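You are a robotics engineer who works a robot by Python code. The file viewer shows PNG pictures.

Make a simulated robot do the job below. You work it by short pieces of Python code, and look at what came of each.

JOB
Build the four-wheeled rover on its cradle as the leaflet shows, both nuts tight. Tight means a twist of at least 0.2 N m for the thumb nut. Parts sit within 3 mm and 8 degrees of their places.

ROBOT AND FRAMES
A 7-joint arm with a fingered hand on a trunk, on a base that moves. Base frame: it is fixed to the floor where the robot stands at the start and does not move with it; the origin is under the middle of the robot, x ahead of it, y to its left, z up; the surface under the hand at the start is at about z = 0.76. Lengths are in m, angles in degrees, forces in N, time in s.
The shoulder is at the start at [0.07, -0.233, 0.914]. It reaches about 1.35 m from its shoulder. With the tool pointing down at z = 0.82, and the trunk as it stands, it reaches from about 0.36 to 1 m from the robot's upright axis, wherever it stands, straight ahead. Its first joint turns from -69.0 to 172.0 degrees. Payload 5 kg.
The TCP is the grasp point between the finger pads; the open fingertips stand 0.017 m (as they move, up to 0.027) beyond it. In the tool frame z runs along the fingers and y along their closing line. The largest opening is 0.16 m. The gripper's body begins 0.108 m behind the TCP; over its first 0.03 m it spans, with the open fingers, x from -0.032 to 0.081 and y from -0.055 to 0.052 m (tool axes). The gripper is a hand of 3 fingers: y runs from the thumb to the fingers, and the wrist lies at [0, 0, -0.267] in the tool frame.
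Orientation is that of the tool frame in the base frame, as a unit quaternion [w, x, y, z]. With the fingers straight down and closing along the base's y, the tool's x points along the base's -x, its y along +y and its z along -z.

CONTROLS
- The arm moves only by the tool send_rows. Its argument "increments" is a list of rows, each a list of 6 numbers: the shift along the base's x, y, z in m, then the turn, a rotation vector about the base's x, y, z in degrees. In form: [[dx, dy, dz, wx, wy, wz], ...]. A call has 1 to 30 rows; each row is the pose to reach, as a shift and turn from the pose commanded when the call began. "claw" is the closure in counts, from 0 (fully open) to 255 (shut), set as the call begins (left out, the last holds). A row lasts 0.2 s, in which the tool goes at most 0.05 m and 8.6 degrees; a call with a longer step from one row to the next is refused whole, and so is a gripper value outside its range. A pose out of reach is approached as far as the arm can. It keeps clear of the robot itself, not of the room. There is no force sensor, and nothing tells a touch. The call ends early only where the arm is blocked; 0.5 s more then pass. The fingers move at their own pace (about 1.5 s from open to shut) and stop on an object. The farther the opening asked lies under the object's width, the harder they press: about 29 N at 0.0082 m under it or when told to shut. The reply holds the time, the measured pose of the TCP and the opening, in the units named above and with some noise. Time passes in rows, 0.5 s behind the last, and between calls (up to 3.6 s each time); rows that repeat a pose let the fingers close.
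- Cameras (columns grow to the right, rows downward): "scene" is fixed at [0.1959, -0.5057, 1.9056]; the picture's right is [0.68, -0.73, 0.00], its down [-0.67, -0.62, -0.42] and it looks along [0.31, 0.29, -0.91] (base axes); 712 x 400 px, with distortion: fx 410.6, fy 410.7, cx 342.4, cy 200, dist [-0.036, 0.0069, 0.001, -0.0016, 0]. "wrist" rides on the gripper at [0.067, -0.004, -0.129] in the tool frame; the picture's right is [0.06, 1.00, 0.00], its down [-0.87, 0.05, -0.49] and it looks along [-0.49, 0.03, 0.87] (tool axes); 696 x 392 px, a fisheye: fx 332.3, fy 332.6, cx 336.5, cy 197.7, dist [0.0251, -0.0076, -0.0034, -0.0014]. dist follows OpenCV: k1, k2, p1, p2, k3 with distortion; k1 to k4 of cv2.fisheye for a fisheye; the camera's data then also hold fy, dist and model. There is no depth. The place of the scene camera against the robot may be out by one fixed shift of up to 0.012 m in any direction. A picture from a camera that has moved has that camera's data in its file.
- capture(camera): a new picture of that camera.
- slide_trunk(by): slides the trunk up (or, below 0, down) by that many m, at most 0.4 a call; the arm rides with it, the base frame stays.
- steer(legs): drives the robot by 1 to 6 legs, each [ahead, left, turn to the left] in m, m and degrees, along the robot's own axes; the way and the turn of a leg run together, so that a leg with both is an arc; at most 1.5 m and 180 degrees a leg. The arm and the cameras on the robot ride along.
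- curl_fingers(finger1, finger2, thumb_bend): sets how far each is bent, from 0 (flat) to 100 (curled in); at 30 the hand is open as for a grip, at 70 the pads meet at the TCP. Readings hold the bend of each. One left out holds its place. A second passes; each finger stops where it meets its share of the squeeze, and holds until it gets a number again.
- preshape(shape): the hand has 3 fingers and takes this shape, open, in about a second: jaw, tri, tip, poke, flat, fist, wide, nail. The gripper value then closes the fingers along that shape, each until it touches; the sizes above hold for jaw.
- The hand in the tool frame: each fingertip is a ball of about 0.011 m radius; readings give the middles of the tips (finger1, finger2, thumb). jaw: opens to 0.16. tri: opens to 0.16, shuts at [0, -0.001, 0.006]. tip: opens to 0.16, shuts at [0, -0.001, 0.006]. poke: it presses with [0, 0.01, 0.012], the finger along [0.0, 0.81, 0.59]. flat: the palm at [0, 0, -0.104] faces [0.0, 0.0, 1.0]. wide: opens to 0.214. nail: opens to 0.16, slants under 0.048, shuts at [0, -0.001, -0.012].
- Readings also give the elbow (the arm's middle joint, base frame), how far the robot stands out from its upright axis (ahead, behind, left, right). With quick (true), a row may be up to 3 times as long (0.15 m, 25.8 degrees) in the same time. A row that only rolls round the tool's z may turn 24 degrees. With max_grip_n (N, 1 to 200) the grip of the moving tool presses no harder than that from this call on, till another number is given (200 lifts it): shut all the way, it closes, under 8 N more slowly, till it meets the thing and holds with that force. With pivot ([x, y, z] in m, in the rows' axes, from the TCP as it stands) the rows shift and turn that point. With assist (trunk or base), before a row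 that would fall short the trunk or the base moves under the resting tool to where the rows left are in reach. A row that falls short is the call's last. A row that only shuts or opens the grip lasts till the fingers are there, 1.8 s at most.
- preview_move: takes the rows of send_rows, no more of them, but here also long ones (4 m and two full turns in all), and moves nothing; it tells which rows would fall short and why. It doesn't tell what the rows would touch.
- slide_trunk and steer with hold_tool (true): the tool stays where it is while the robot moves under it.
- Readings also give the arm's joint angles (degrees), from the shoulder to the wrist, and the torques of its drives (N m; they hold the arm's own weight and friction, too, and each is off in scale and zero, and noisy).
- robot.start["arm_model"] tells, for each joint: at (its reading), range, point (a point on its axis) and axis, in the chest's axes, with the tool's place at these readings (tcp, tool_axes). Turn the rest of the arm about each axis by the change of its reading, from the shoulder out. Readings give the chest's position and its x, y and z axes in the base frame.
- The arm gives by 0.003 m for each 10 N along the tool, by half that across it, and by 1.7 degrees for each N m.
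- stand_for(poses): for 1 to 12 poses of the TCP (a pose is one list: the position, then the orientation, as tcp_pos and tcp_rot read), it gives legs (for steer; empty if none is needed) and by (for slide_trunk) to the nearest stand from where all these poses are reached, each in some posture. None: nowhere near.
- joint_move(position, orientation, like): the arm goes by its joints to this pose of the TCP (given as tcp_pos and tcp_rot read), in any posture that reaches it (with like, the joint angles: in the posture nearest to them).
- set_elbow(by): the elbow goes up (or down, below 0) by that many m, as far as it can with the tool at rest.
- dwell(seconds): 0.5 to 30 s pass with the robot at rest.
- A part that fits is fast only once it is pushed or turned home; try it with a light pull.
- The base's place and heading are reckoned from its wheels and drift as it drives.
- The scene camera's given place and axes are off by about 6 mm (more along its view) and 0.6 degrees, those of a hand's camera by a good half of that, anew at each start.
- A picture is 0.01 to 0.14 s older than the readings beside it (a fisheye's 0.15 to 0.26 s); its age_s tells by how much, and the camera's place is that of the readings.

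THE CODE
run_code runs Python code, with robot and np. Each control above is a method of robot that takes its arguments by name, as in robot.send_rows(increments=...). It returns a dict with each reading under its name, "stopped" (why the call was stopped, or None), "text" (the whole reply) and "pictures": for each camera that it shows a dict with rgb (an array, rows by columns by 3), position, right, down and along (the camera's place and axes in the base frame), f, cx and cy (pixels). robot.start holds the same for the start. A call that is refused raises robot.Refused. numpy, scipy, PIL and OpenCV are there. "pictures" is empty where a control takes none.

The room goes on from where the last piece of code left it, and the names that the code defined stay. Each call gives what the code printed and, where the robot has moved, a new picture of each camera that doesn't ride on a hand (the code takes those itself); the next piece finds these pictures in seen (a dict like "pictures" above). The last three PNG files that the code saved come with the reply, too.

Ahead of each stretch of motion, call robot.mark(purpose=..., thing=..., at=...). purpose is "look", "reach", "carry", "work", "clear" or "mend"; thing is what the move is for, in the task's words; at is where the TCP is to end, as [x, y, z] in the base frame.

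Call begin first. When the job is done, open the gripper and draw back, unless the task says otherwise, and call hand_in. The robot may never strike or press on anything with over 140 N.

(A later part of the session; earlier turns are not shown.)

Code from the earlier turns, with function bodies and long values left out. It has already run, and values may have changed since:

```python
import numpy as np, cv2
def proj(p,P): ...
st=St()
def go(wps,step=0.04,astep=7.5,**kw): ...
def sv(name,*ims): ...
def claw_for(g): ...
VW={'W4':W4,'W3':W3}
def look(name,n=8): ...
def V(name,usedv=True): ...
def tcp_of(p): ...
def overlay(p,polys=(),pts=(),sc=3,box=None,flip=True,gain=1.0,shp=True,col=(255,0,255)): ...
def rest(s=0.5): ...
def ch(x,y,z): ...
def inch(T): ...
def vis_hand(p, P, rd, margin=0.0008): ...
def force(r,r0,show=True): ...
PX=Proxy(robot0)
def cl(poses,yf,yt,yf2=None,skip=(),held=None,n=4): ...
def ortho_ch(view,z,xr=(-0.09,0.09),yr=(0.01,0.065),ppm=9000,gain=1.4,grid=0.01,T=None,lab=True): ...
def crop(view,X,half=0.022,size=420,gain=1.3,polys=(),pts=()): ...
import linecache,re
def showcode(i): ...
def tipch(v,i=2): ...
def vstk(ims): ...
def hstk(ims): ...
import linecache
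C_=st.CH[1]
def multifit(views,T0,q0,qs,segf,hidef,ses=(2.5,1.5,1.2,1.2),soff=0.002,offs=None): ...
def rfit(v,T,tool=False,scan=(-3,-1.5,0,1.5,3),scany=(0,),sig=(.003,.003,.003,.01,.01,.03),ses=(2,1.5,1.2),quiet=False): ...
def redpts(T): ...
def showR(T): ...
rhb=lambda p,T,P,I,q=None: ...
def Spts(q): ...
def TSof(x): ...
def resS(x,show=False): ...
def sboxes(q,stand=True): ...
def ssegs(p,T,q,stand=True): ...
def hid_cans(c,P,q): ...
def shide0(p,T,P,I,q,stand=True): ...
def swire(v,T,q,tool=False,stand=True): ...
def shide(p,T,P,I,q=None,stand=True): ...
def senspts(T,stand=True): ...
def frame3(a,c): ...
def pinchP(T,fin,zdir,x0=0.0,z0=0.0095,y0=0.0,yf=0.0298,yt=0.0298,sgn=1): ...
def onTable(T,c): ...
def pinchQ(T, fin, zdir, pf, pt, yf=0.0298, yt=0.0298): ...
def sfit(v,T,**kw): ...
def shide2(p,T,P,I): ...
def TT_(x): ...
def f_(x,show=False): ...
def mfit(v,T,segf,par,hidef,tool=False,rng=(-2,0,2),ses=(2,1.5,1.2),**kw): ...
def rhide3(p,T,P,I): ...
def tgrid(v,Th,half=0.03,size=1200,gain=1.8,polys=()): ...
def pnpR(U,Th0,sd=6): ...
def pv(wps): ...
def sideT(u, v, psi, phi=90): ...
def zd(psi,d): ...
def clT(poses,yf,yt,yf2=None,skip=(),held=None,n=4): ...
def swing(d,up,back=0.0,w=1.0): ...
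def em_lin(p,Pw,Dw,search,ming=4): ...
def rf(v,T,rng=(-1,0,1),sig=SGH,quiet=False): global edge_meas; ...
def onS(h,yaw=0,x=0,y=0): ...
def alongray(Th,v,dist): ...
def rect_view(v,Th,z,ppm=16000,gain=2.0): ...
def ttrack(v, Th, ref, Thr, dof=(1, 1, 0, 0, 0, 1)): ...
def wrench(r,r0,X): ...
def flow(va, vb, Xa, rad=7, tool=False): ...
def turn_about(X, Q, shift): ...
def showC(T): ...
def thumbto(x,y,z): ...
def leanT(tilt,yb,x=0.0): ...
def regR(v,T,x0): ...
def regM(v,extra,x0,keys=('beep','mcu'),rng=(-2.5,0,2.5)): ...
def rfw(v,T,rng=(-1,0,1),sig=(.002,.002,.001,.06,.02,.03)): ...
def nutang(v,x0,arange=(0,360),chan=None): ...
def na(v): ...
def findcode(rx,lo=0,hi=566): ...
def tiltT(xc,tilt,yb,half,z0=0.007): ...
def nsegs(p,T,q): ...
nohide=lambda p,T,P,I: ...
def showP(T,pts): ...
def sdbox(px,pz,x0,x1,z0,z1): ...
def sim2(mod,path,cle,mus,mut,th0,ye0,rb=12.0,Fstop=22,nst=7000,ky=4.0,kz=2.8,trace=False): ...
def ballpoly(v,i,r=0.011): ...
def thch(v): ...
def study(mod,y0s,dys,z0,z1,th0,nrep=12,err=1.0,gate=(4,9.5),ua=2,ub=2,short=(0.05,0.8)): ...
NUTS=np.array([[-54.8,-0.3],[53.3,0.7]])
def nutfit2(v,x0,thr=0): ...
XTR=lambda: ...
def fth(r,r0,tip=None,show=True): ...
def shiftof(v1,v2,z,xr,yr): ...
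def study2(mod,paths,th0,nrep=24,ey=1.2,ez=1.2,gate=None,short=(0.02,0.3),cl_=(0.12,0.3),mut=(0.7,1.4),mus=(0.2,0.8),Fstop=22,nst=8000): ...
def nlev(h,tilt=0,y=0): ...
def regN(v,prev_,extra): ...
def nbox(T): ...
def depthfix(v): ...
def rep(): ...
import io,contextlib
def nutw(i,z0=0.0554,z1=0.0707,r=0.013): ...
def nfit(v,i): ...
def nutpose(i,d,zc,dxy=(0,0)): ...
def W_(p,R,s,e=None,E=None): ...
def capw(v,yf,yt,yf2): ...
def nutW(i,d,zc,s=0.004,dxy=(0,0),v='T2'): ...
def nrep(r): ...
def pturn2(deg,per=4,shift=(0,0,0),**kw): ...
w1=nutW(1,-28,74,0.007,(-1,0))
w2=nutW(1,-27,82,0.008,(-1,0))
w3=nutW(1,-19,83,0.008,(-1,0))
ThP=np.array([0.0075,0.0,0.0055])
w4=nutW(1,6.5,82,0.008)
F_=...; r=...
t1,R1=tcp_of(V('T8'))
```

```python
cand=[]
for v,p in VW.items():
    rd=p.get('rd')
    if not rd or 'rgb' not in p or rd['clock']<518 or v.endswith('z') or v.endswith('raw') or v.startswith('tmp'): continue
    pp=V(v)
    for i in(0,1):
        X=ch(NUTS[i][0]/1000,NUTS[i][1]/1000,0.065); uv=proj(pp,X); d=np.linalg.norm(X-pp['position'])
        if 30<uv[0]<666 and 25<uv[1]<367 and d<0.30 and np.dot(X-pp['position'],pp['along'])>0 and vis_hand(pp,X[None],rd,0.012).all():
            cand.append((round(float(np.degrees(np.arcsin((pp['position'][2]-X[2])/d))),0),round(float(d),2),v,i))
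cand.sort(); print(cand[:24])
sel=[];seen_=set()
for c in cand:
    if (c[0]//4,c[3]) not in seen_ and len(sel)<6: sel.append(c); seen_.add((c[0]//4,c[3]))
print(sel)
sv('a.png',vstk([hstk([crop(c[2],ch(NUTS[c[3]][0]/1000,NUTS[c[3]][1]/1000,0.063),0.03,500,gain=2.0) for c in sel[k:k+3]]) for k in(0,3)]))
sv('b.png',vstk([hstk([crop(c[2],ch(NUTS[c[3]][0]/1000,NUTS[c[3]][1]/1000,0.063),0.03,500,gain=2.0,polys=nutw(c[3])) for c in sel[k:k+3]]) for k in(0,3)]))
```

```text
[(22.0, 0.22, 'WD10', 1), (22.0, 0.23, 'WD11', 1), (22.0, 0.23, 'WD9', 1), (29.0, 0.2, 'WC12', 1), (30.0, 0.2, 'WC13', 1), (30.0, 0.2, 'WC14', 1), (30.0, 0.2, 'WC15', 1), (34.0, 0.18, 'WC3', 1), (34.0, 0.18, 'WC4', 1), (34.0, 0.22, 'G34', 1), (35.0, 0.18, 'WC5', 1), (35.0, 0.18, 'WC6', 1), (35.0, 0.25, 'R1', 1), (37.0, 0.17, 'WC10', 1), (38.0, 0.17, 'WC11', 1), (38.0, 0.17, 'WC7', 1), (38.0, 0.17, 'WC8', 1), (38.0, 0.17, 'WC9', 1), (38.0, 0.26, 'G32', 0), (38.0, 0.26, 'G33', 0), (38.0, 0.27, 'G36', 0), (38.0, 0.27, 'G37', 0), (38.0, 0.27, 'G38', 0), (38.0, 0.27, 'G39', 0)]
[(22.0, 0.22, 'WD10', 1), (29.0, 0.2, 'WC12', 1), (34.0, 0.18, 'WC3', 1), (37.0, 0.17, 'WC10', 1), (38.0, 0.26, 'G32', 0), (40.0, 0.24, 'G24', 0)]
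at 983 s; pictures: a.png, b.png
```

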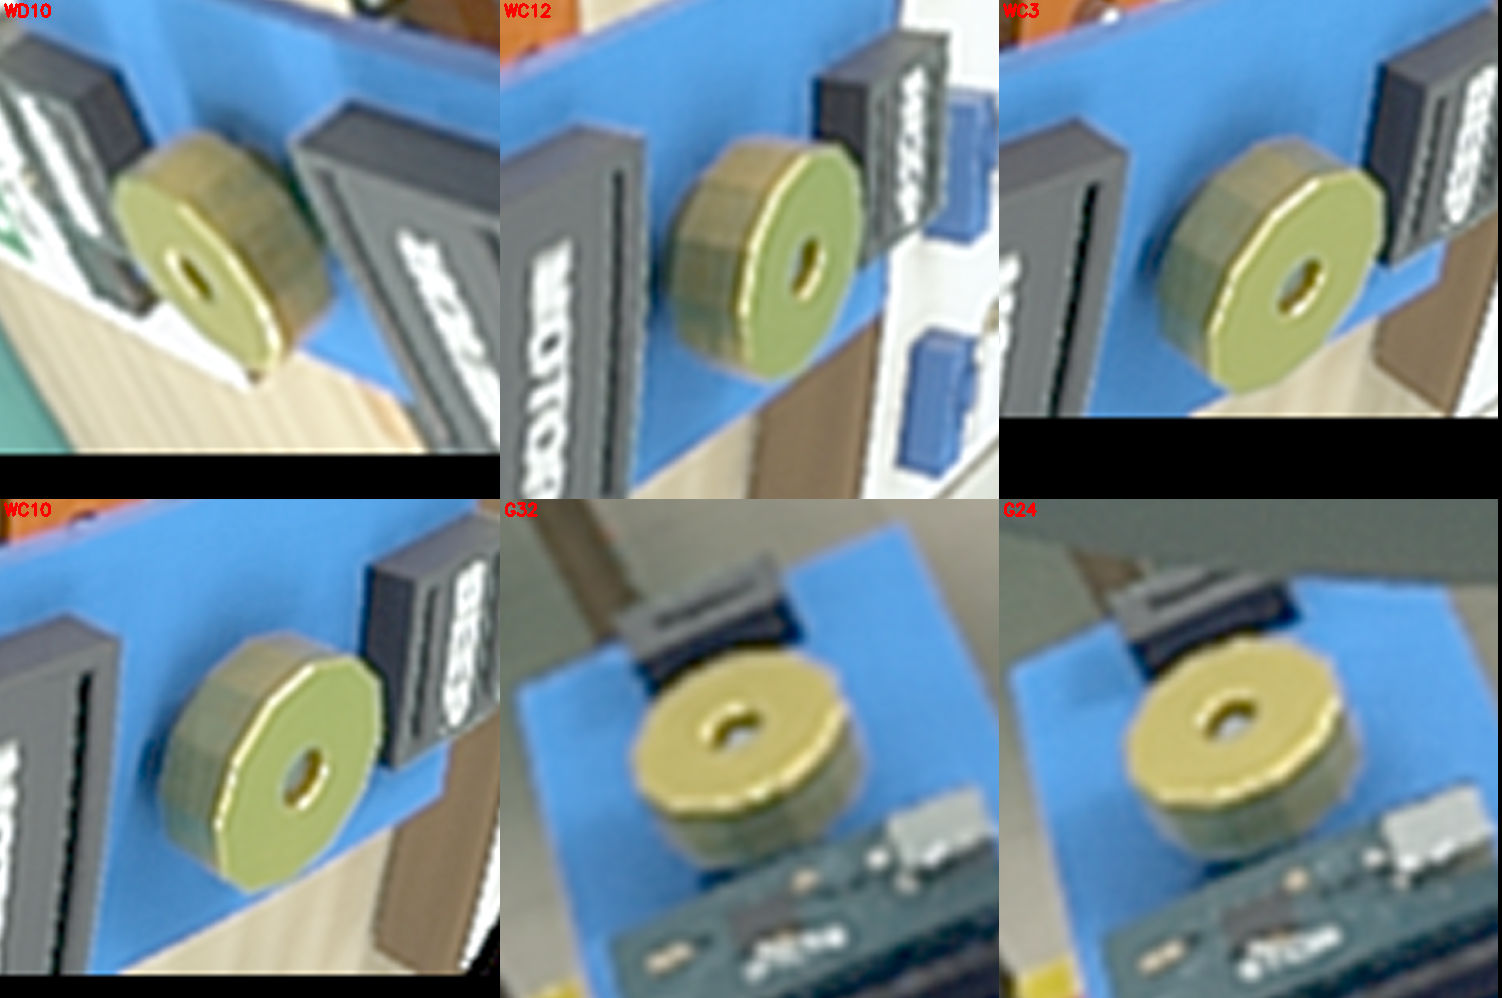

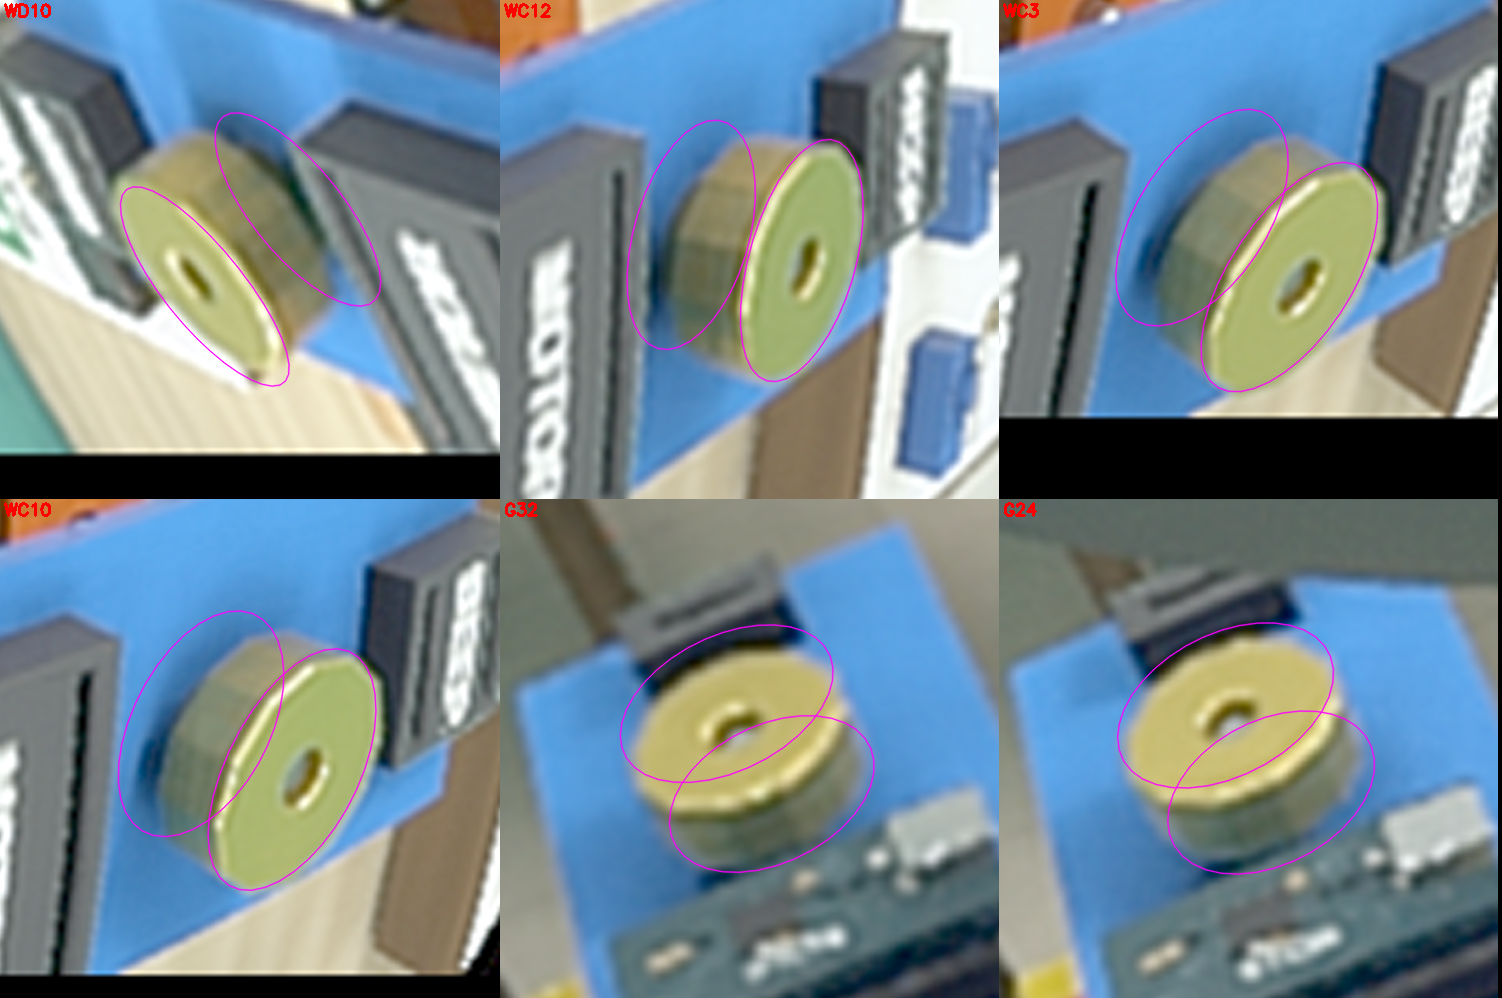

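```python
r=go([(st.p+C_@[-0.0003,-0.0003,0.0022],None,0.003)],quiet=True); F_=nrep(r)
r=PX.curl_fingers(finger1=71,thumb_bend=68.5); st.last=r; F_=nrep(r); print(r['bend'],r['finger_gap'])
look('T9',n=8); regN('T9','T8',XTR()); t1,R1=tcp_of(V('T9')); print(inch((t1+R1@ThP,R1)));tipch('T9',0);tipch('T9',2)
sv('a.png',hstk([crop(v,t1+R1@[0,0,0.005],0.045,750,gain=2.0,polys=ballpoly(v,0,0.011)+ballpoly(v,2,0.011)) for v in('T8','T9')]))
```

```text
F [ 2.1 -1.6 -2.4] tw 0.0 J7 52.2 [[16.0, 7.0], [70.0, 6.0], [-19.0, 5.0]] [-0.7 -1.3  2.6]
 F [-5.4 -3.2 -2.2] tw -0.04 J7 52.3 [[16.0, 7.0], [70.0, 6.0], [-14.0, 2.0]] [2.5 0.1 2.4]
[67.0, 40.0, 66.0] 0.0197
 reg T9 [-2.5  0.2 -2.7] 1.57 [None, ([53.3, 0.7], 1.3, 70)]
(array([56.6,  2.1, 69.6]), array([-1.7991e+02, -7.0000e-02, -1.7230e+02]))
  tip 0 in chassis [47.5 16.7 68.4] [0.0145, 0.0157, 0.0067]
  tip 2 in chassis [ 65.9 -11.1  73.2] [0.0, -0.0143, 0.0019]
at 985 s; pictures: scene, a.png
```

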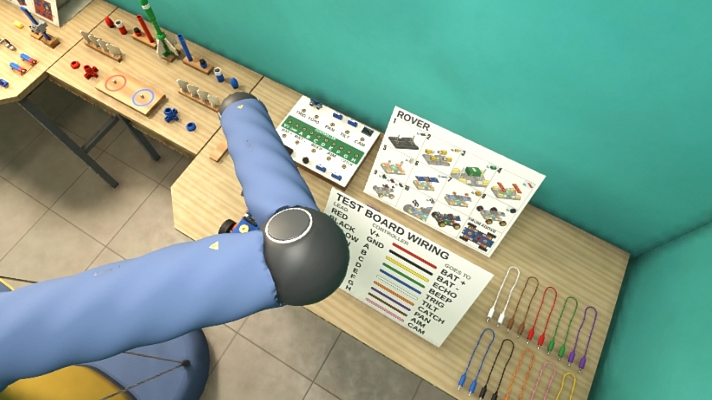

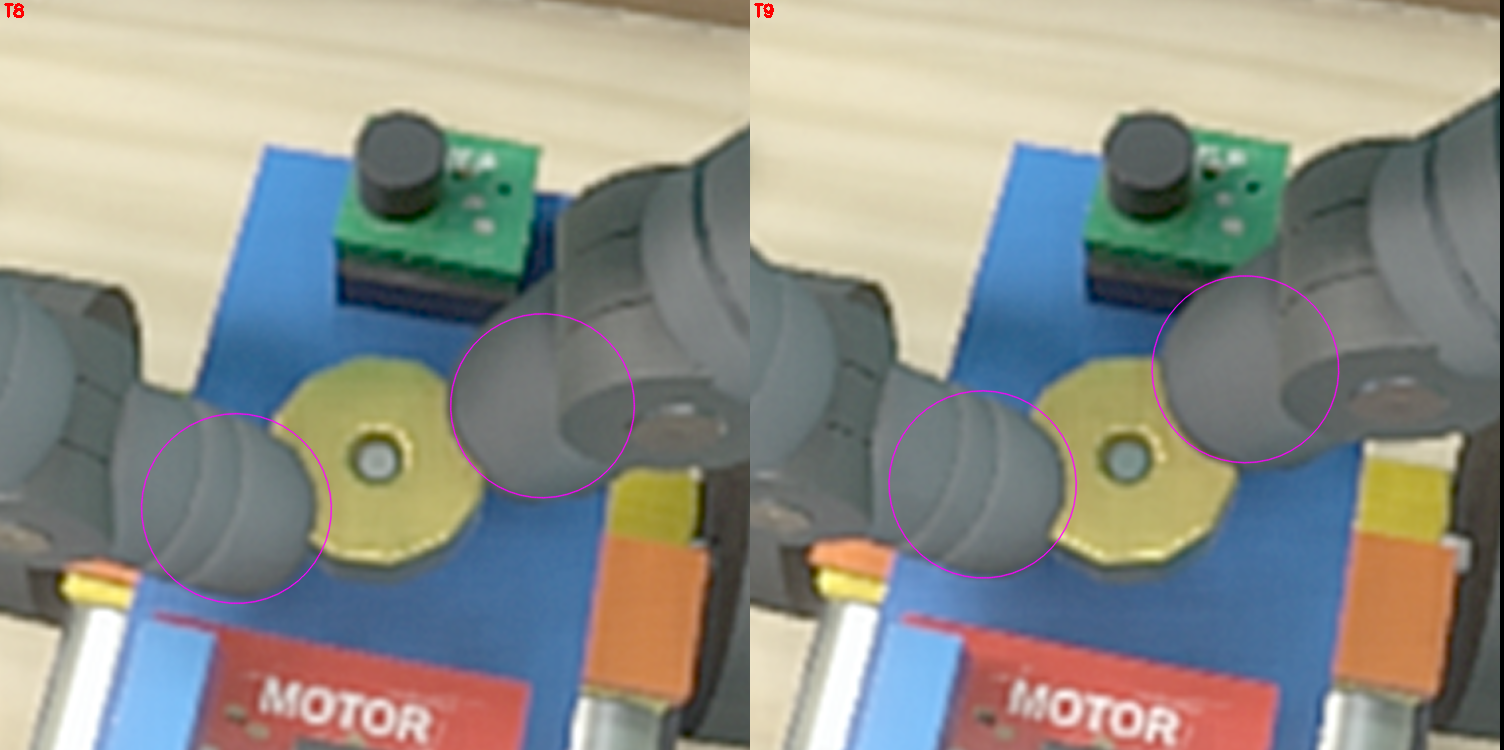

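```python
def dodeca(im,ang,c,xr,yr,ppm,col=(255,0,0)):
    for k in range(12):
        a=np.radians(ang+30*k); P=[((c[0]/1000+r*np.cos(a)-xr[0])*ppm,(yr[1]-c[1]/1000-r*np.sin(a))*ppm) for r in(0.0138,0.0155)]
        cv2.line(im,tuple(int(x) for x in P[0]),tuple(int(x) for x in P[1]),col,1)
    return im
xr,yr=(0.0365,0.0705),(-0.0165,0.0175)
sv('a.png',hstk([dodeca(ortho_ch(v,0.0707,xr,yr,ppm=15000,gain=1.6,grid=0.5),17,NUTS[1],xr,yr,15000) for v in('T7','T8','T9')]))
sv('b.png',overlay(V('T9'),sc=2.2,gain=1.5))
```

```text
at 985 s; pictures: a.png, b.png
```

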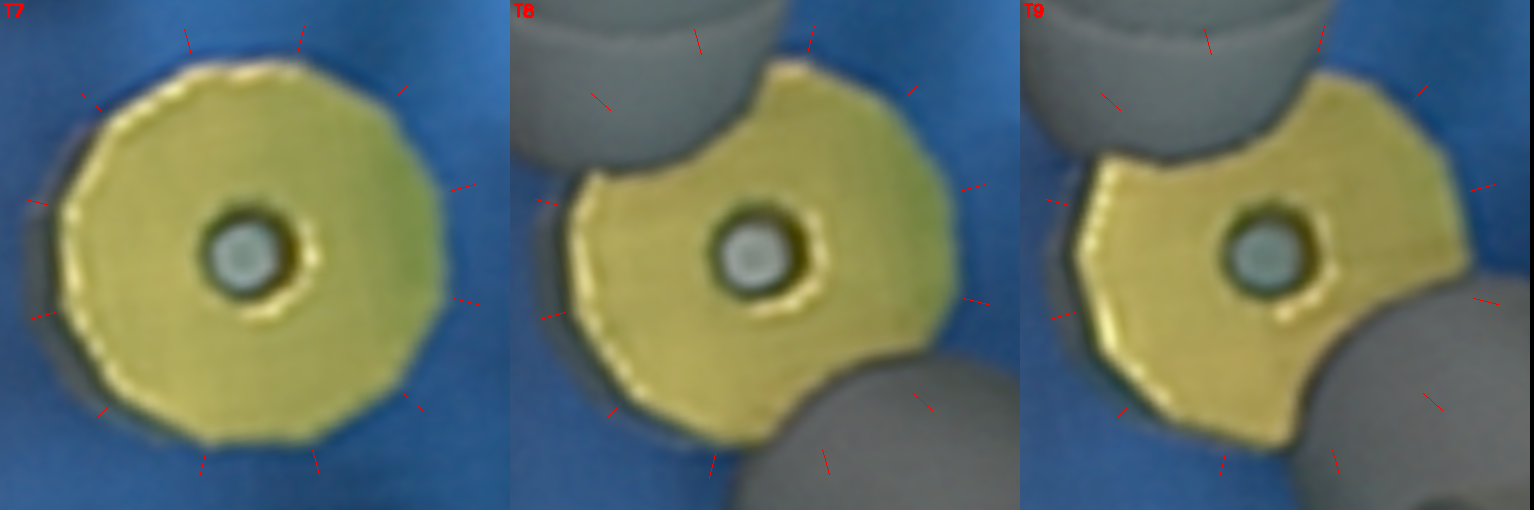

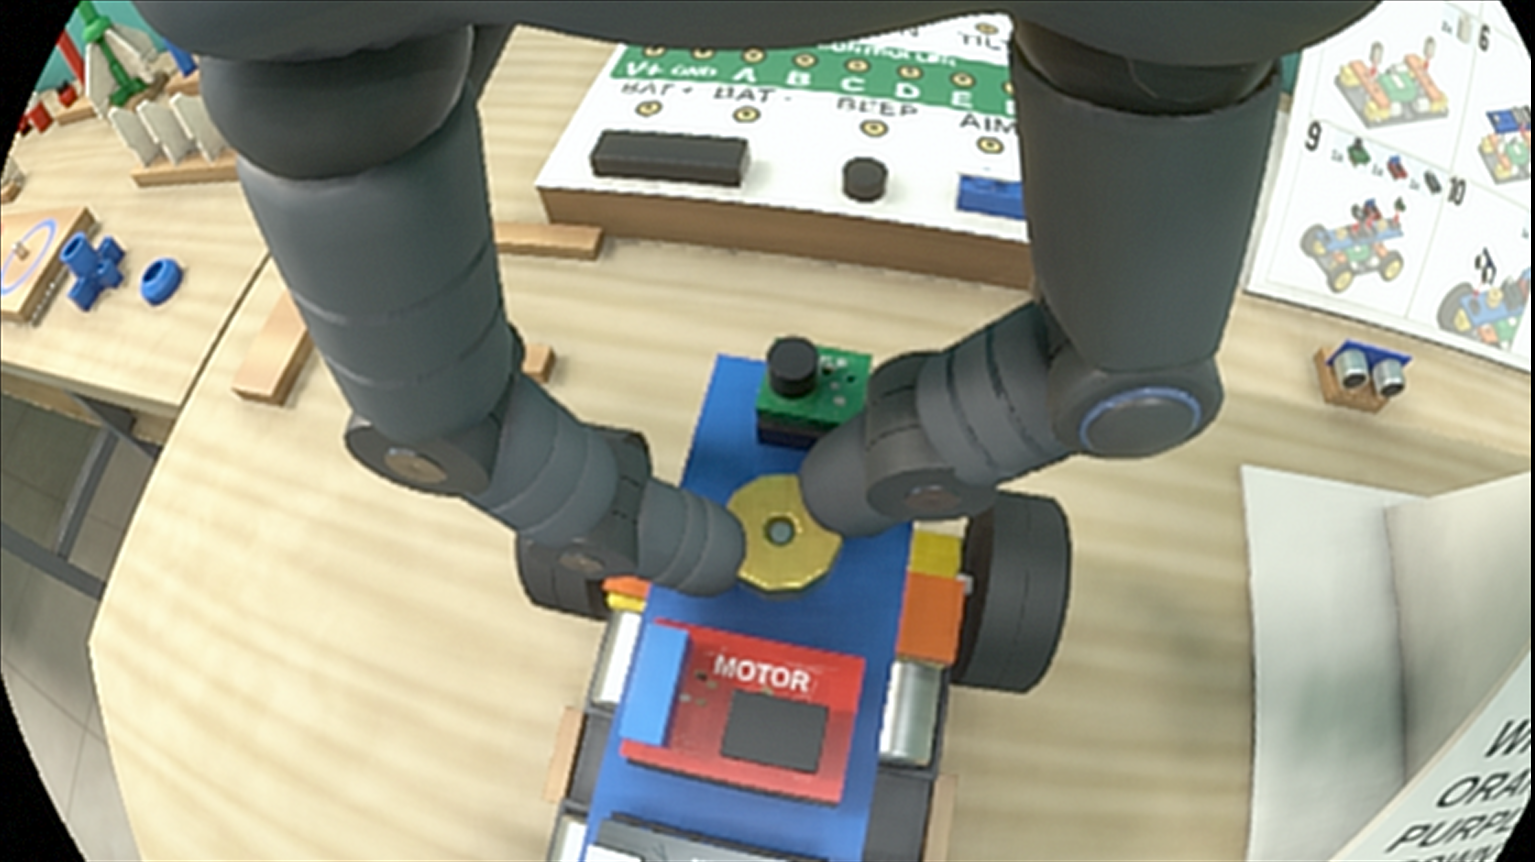

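```python
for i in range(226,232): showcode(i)
for lo,hi,v0 in((428,437,'M33'),(509,519,'N18'),(966,978,'T2')):
    r0=VW[v0]['rd']; print(v0)
    for e_ in st.log:
        if lo<e_['clock']<hi:
            with contextlib.redirect_stdout(io.StringIO()): F=force(e_,r0)
            print(' ',e_['clock'],np.round(F,0).tolist(),'tw',round(e_['joint torques'][6]-0.58,2),'J7',e_['joint angles'][6],'gap',e_['finger_gap'],(np.array(e_['fingertips'])[:,1:]*1000).round(0).astype(int).tolist(),'z',round(inch((np.array(e_['tcp_pos']),np.eye(3)))[0][2],1))
```

```text
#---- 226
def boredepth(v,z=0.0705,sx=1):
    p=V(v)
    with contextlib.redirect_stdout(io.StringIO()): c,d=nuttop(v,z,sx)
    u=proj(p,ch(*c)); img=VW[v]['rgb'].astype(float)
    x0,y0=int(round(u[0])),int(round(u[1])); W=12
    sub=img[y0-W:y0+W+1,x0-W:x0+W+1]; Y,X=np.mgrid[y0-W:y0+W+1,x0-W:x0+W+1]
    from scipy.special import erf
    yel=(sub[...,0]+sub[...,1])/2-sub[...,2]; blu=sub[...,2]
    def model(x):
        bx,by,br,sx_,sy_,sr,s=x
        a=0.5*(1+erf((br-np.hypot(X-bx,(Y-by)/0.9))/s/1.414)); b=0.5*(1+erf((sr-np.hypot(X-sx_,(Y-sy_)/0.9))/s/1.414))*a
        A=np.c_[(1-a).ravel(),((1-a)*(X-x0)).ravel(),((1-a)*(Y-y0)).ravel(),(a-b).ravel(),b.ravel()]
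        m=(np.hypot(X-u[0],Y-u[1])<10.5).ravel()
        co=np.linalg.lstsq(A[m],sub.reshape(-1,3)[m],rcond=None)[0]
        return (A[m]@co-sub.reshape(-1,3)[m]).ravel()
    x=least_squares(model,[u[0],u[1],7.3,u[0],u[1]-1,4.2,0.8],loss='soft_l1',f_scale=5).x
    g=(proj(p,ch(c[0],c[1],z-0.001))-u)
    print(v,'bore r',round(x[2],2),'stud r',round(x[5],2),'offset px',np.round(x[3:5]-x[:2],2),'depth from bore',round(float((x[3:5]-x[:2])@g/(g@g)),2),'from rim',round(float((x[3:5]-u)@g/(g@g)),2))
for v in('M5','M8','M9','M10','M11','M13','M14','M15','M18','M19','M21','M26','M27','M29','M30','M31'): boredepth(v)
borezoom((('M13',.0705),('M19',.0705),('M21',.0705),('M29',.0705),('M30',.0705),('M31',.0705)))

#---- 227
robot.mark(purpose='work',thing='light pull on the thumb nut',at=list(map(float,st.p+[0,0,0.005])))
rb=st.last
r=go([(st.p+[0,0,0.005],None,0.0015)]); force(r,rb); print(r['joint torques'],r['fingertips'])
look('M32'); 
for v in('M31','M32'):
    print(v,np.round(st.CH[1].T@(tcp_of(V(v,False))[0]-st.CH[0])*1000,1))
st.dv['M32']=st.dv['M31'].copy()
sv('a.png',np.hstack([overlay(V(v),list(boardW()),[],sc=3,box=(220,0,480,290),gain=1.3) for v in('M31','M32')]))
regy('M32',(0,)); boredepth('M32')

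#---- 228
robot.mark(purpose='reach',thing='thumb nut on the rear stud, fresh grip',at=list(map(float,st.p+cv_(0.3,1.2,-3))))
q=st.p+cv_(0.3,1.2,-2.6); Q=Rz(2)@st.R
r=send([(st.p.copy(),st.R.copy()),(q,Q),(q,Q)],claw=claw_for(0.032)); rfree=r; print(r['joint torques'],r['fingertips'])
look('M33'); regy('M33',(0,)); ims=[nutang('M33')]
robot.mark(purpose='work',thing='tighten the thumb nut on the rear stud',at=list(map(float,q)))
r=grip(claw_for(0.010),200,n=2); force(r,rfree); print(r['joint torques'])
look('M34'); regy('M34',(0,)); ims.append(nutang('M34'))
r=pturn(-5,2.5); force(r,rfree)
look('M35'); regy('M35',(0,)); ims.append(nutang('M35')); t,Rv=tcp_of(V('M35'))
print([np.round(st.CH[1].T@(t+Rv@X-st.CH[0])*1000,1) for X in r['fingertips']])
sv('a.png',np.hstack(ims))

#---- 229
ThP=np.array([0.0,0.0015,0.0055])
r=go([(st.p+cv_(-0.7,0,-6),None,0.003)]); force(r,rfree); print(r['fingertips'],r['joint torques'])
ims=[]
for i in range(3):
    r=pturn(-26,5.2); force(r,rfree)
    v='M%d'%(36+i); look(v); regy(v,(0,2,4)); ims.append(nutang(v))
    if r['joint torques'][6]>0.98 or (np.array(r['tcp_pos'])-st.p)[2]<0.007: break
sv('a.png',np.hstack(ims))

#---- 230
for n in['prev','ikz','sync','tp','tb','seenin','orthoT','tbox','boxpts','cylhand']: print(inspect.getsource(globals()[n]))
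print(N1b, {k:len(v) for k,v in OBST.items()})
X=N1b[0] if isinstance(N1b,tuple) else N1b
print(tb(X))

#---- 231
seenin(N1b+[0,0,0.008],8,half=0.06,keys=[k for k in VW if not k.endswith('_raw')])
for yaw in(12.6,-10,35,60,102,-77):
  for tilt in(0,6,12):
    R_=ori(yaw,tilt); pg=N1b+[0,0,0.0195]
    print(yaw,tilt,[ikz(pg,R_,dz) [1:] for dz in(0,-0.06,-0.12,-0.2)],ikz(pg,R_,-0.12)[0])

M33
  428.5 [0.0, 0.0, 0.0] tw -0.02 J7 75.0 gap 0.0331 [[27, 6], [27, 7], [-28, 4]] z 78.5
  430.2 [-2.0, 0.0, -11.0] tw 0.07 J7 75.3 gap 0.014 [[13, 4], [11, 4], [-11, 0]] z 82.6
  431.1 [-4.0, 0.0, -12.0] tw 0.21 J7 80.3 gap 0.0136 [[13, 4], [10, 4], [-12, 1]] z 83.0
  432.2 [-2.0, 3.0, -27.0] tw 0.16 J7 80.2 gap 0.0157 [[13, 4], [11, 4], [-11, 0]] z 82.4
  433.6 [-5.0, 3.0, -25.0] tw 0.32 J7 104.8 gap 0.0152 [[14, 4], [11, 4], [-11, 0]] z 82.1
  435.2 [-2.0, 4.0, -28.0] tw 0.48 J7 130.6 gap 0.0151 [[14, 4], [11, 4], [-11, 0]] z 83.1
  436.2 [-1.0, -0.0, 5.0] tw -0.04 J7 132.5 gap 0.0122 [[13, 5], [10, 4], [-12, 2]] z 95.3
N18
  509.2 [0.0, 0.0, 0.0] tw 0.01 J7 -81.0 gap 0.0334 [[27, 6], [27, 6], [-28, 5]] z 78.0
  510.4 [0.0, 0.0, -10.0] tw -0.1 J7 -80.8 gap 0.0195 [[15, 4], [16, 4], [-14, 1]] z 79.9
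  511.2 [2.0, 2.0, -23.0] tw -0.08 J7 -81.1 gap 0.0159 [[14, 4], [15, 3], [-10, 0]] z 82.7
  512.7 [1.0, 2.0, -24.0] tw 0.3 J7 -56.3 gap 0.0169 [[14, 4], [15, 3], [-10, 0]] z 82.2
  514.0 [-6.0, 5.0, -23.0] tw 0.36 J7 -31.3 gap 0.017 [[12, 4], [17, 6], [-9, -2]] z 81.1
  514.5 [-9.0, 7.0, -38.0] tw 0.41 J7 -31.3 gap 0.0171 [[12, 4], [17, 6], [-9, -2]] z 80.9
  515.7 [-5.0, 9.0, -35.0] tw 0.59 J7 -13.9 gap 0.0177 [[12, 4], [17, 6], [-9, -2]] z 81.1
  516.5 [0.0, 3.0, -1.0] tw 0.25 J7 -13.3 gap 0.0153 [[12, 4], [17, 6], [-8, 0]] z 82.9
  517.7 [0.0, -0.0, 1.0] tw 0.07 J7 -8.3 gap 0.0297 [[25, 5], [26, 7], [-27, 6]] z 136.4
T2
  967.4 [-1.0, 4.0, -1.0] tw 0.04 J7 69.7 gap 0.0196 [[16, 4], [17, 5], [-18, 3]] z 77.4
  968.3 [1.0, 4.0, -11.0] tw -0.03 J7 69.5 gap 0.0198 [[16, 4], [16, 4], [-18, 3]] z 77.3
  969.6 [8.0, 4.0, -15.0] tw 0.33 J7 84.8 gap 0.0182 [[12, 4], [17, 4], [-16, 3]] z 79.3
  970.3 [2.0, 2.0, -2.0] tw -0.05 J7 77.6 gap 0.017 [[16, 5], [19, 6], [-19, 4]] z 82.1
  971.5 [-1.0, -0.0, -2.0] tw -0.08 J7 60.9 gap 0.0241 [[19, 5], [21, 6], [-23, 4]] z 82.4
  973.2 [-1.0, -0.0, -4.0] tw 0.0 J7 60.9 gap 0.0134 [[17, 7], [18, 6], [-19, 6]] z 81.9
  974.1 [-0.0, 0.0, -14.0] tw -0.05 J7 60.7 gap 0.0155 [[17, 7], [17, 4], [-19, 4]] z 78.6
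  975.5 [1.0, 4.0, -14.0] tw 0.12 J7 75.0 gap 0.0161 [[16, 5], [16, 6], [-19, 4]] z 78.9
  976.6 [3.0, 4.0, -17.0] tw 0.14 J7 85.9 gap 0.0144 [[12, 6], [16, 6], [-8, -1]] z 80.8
at 985 s; pictures: none, as the robot has not moved
```

```python
def nimg(v,c,ang,ppm=11000):
    xr=(c[0]/1000-0.017,c[0]/1000+0.017); yr=(c[1]/1000-0.017,c[1]/1000+0.017)
    return dodeca(ortho_ch(v,0.0707,xr,yr,ppm=ppm,gain=1.7,grid=0.5),ang,c,xr,yr,ppm)[:370,:370]
sv('a.png',vstk([hstk([nimg(v,(55,-0.4),18) for v in('M33','M34','M35','M36')]),hstk([nimg(v,(55,-0.4),18) for v in('M37','M38','M31','M32')])]))
sv('b.png',vstk([hstk([nimg(v,(-52.6,-0.3),18) for v in('N18','N19','N20')]),hstk([nimg(v,(-52.6,-0.3),18) for v in('N21','N22','P0')])]))
```

```text
at 985 s; pictures: a.png, b.png
```

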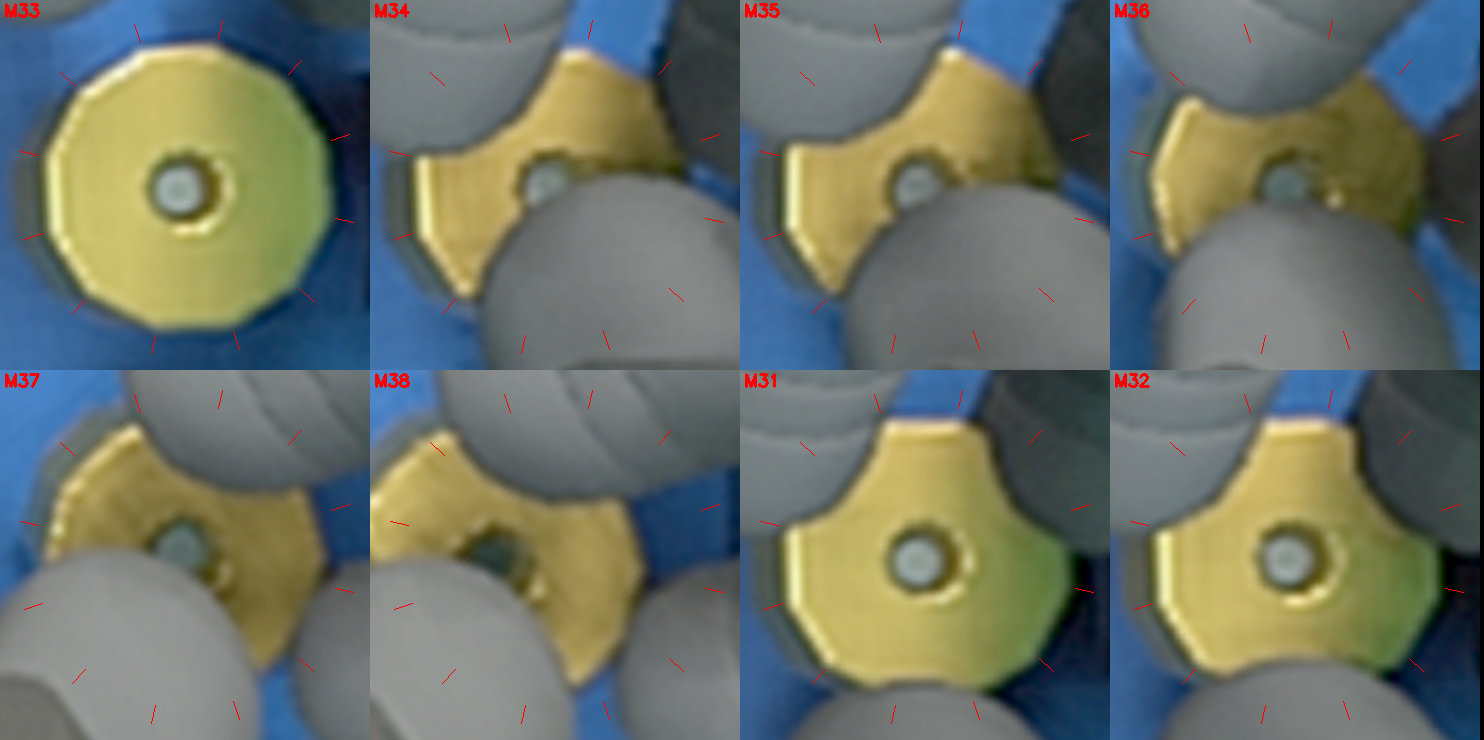

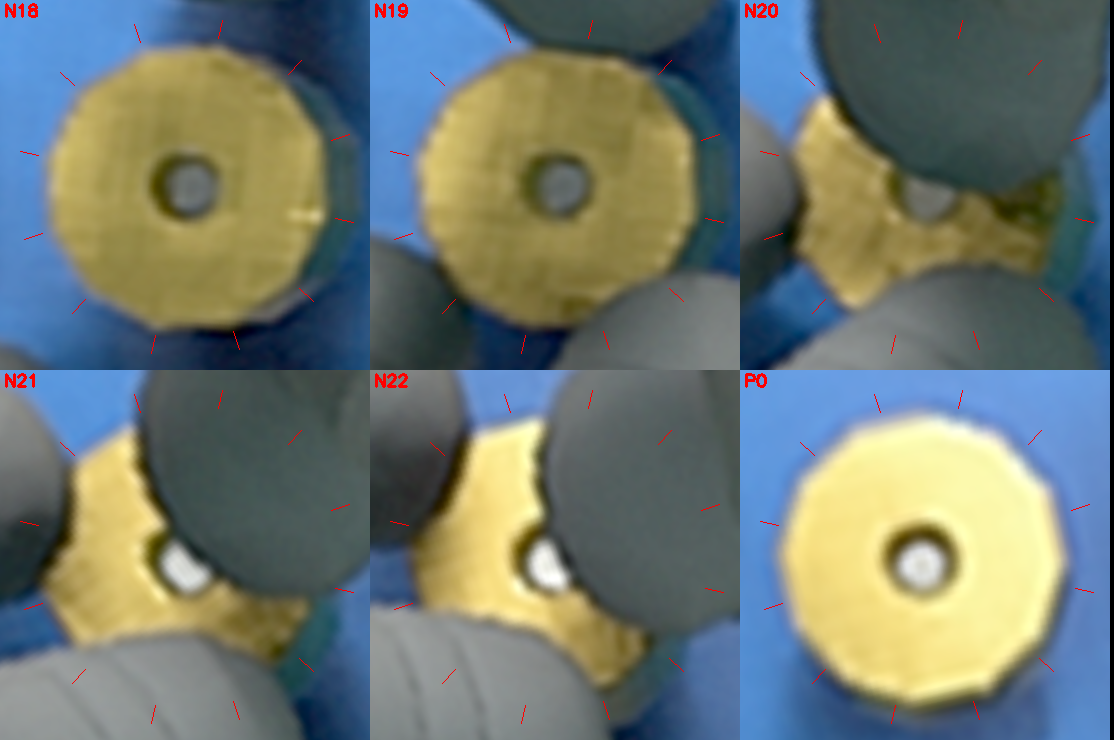

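```python
PX.mark(purpose='work',thing='tighten the rear thumb nut',at=st.p.tolist())
vs=['T9']
for k,dd in enumerate((-14,-13)):
    r=pturn2(dd,4.7); F_=nrep(r); v='T%d'%(10+k); look(v,n=8); regN(v,vs[-1],XTR()); vs.append(v); print(r['bend'],r['finger_gap'])
    if np.hypot(F_[0],F_[1])>9: break
t1,R1=tcp_of(V(v)); print(inch((t1+R1@ThP,R1)));tipch(v,0);tipch(v,2)
sv('a.png',hstk([dodeca(ortho_ch(v_,0.0707,xr,yr,ppm=15000,gain=1.6,grid=0.5),17,NUTS[1],xr,yr,15000) for v_ in vs]))
sv('b.png',crop(v,t1+R1@[0,0,0.005],0.06,900,gain=2.0))
```

```text
F [ 5.2 -2.7 -0.9] tw -0.01 J7 65.6 [[13.0, 5.0], [70.0, 6.0], [-18.0, 3.0]] [-1.  -2.1  1.6]
 reg T10 [-2.7 -0.8 -1.2] 2.57 [None, ([53.3, 0.7], 16.1, 72)]
[69.0, 40.0, 65.0] 0.0207
 F [ 2.4  1.3 -2. ] tw -0.07 J7 78.2 [[15.0, 7.0], [70.0, 6.0], [-17.0, 5.0]] [-0.6 -5.   2.3]
 reg T11 [-4.8 -2.2 -2.5] 2.37 [None, ([53.3, 0.7], 17.4, 72)]
[68.0, 40.0, 68.0] 0.0204
(array([52.8,  0.5, 69.2]), array([1.7979e+02, 3.0000e-02, 1.6205e+02]))
  tip 0 in chassis [50.2 16.9 67.7] [0.015, 0.0148, 0.0071]
  tip 2 in chassis [ 54.5 -17.7  69.4] [0.0003, -0.0168, 0.0053]
at 987 s; pictures: scene, a.png, b.png
```

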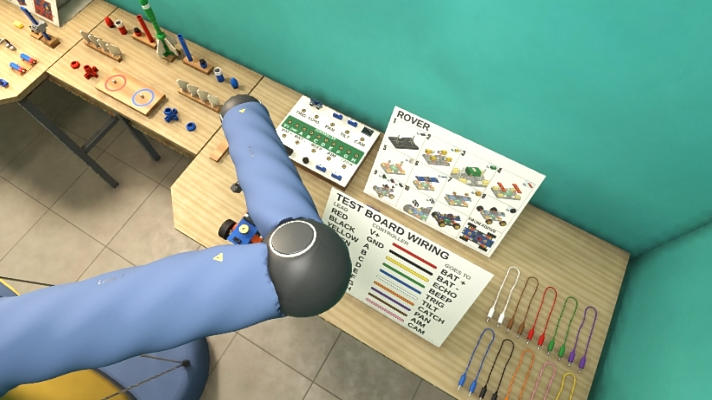

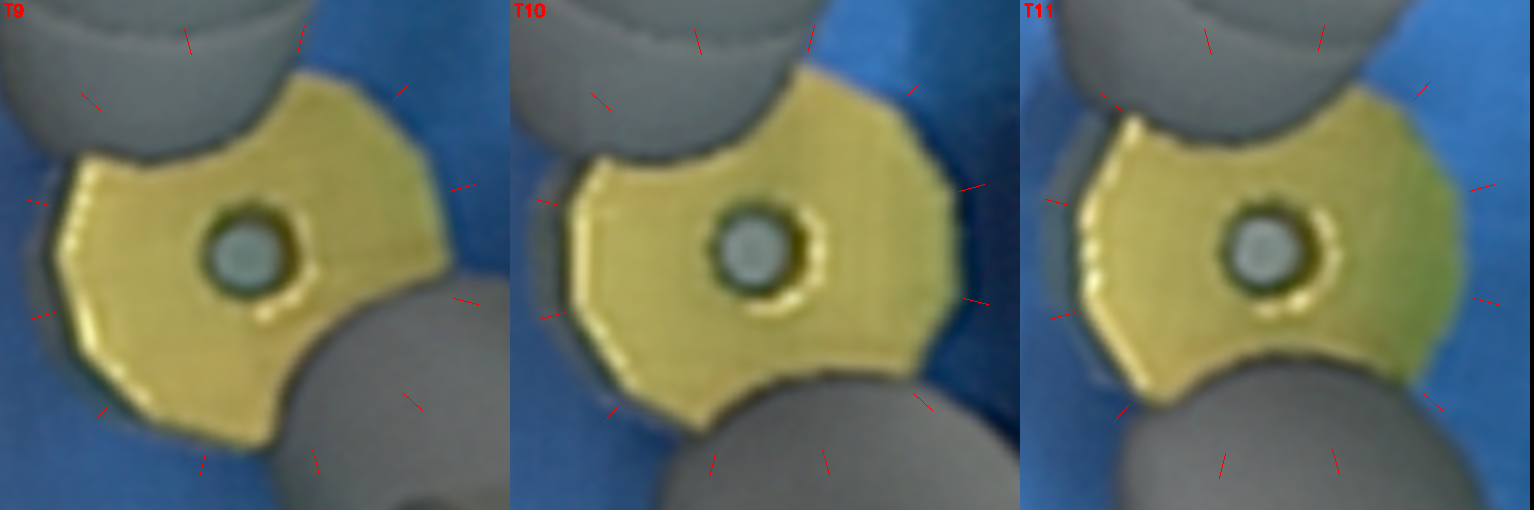

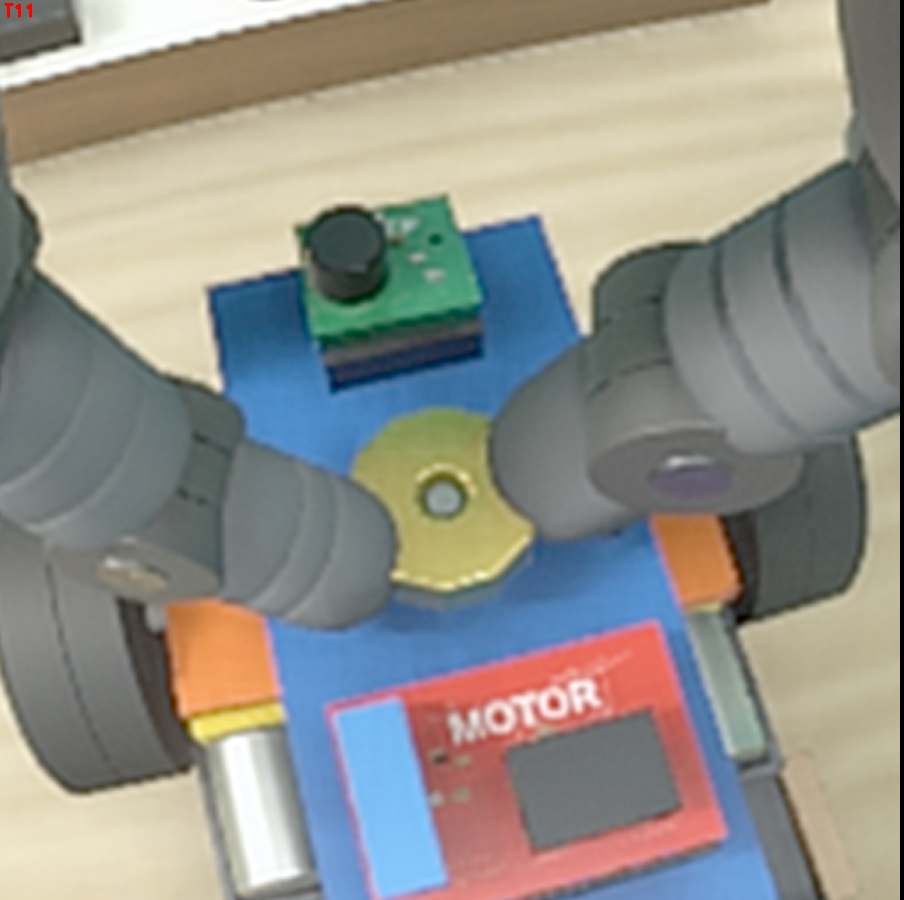

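```python
for i in findcode(r"max_grip_n|grip\(",380,2000)[-10:]:
    for l in linecache.cache['code%d'%i][2]:
        if re.search(r"max_grip_n|[^_]grip\(",l): print(i,l.strip()[:190])
print(st.last['text'])
for v in('T6','T7','T8','T9','T10','T11'): rd=VW[v]['rd']; print(v,rd['finger_gap'],rd['bend'],rd['fingertips'],rd['joint torques'])
```

```text
385 send([(st.p+[0,0,0.0045],st.R.copy()),((st.p+pc)/2+[0,0,0.003],slerp(st.R,Rc,0.5)),(pc+[0,0,0.0015],Rc),(pc-[0,0,0.0005],Rc),(pc-[0,0,0.0005],Rc)],max_grip_n=12); force(st.last,r0); look('Q9
423 send(P_,claw=claw_for(0.052),max_grip_n=10); rest(); look('G1'); print(st.last['joint angles'],st.last['fingertips'])
453 go(wc,astep=8.4,max_grip_n=24)
470 P_=plan(wc); send(P_[:3]); send(P_[3:],claw=claw_for(0.034),max_grip_n=200); rest(); look('G32',n=10); rP=st.last; print(rP['fingertips'])
506 r=send([(st.p.copy(),st.R.copy())]*3,claw=claw_for(0.031),max_grip_n=16); print(r['fingertips'],r['bend']); look('R6',n=10); force(r,rR0)
510 gov('R9',wps,claw=claw_for(0.056),max_grip_n=200); rest(); look('R10',n=16); print(st.last['fingertips'])
523 send([(st.p.copy(),st.R.copy())],quiet=True,max_grip_n=12)
543 gov('R25',wps,astep=5,max_grip_n=26); rest(); look('R26',n=12); rR0=st.last; print(st.last['fingertips'])
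553 go([(p0_+(pa-p0_)*k/2+C_@[-0.0003*k,-0.0002*k,-0.0014*k],slerp(R0_,Ra,k/2)) for k in(1,2)],quiet=True,max_grip_n=200); F_=force(st.last,rR0)
672 for i in findcode(r"max_grip_n|grip\(",380,2000)[-10:]:
672 if re.search(r"max_grip_n|[^_]grip\(",l): print(i,l.strip()[:190])
clock: 987.5
tcp_pos: [0.4172, -0.0292, 0.8764]
tcp_rot: [-0.005, 0.07, 0.998, 0.001]
finger_gap: 0.0204
shape: fingers
bend: [68.0, 40.0, 68.0]
fingertips: [[0.015, 0.0148, 0.0071], [-0.0156, 0.0696, 0.0059], [0.0003, -0.0168, 0.0053]]
joint angles: [101.1, 50.7, -122.5, 110.6, -65.3, -1.1, 78.2]
joint torques: [40.71, -8.85, 20.51, 0.85, 0.28, -0.92, 0.52]
elbow: [0.2558, -0.3776, 1.4204]
joints allow a turn about the tool's z of: [90.0, -250.0]
trunk travel left (down, up): [-0.76, 0.18]
robot x, y, heading: [-0.3212, 0.1545, 12.5]
stands out: [0.755, 0.28, 0.28, 0.753]
chest position: [-0.3156, 0.1501, 1.3676]
chest axes: [[0.9754, 0.2203, -0.004], [-0.2203, 0.9754, 0.0049], [0.005, -0.0039, 1.0]]
T6 0.0497 [60.0, 41.0, 60.0] [[0.0151, 0.031, 0.0067], [-0.0147, 0.0693, 0.0067], [0.0003, -0.0327, 0.005]] [40.13, -8.54, 19.15, 1.64, -0.22, -0.42, 0.6]
T7 0.0497 [60.0, 40.0, 60.0] [[0.0151, 0.031, 0.0067], [-0.0156, 0.0696, 0.0059], [0.0003, -0.0327, 0.005]] [41.07, -7.85, 19.27, 2.34, -0.33, -0.52, 0.54]
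T8 0.0235 [68.0, 40.0, 66.0] [[0.0148, 0.0138, 0.0061], [-0.0156, 0.0696, 0.0059], [-0.0002, -0.0213, 0.0056]] [38.79, -7.45, 16.7, -0.6, -0.54, -1.47, 0.67]
T9 0.0197 [67.0, 40.0, 66.0] [[0.0145, 0.0157, 0.0067], [-0.0156, 0.0696, 0.0059], [0.0, -0.0143, 0.0019]] [37.24, -6.47, 15.64, 4.56, -2.13, 0.56, 0.55]
T10 0.0207 [69.0, 40.0, 65.0] [[0.0152, 0.0131, 0.0051], [-0.0156, 0.0696, 0.0059], [-0.0005, -0.0184, 0.0029]] [42.99, -6.0, 19.68, -0.9, -0.67, -2.09, 0.58]
T11 0.0204 [68.0, 40.0, 68.0] [[0.015, 0.0148, 0.0071], [-0.0156, 0.0696, 0.0059], [0.0003, -0.0168, 0.0053]] [40.71, -8.85, 20.51, 0.85, 0.28, -0.92, 0.52]
at 987 s; pictures: none, as the robot has not moved
```

```python
PX.mark(purpose='reach',thing='rear thumb nut, three tips on the rim from above',at=nutpose(1,-14,78)[0].tolist())
r=PX.curl_fingers(finger1=63,thumb_bend=63); st.last=r; nrep(r)
ThP=np.array([0.0075,0.0,0.0055]); w1=nutW(1,-18,78,0.009,v='T11'); w2=nutW(1,-18,87,0.01,v='T11')
ThP=np.array([0.0,0.0025,0.0055]); w3=nutW(1,-14,89,0.005,v='T11'); w4=nutW(1,-14,86,0.005,v='T11')
go([w1,w2],quiet=True); go([w3,w4],claw=claw_for(0.003),quiet=True); r=rest(); rfree=r; print(r['fingertips'],r['finger_gap'],r['joint torques'])
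look('T12',n=10); regN('T12','T11',XTR()); t1,R1=tcp_of(V('T12')); print(inch((t1+R1@ThP,R1)))
sv('a.png',crop('T12',t1+R1@[0,0,0.005],0.06,900,gain=2.0,polys=nutw(1,0.0707)))
def lowp(P,dz=-0.0035): return [(p+[0,0,dz],R) for p,R in P]
for d in(-8,-14,-25,-35,-45): print(d,cl(lowp([nutpose(1,d,76.5)]),0.013,0.013,skip=('nutF','studs'),n=3))
```

```text
F [-0.1  0.5 -1.2] tw 0.01 J7 78.5 [[24.0, 7.0], [70.0, 6.0], [-27.0, 5.0]] [-0.  -4.8  1.9]
[[0.0146, 0.0137, 0.0062], [-0.015, 0.0496, 0.006], [0.0002, -0.0138, 0.0051]] 0.0225 [39.69, -8.93, 19.18, 1.87, -0.3, -0.43, 0.58]
 reg T12 [-3.6 -0.6 -2.1] 1.33 [None, ([53.3, 0.7], 17.7, 56)]
(array([53.9,  1.2, 85.8]), array([1.7999e+02, 1.2000e-01, 1.6450e+02]))
-8 [('red', -0.2, 'f1tip'), ('sock', 1.2, 'f1tip'), ('green', 1.9, 'f2tip')]
-14 [('green', 1.2, 'f2tip'), ('red', 1.2, 'f1tip'), ('sock', 2.2, 'f1tip')]
-25 [('green', 0.3, 'f2tip'), ('sock', 1.7, 'f2tip'), ('red', 3.8, 'f1tip')]
-35 [('green', -1.1, 'f2tip'), ('sock', 1.5, 'f2tip'), ('red', 3.3, 'thtip')]
-45 [('green', -2.2, 'f2tip'), ('red', 1.4, 'thtip'), ('sock', 1.7, 'f2tip')]
at 992 s; pictures: scene, a.png
```

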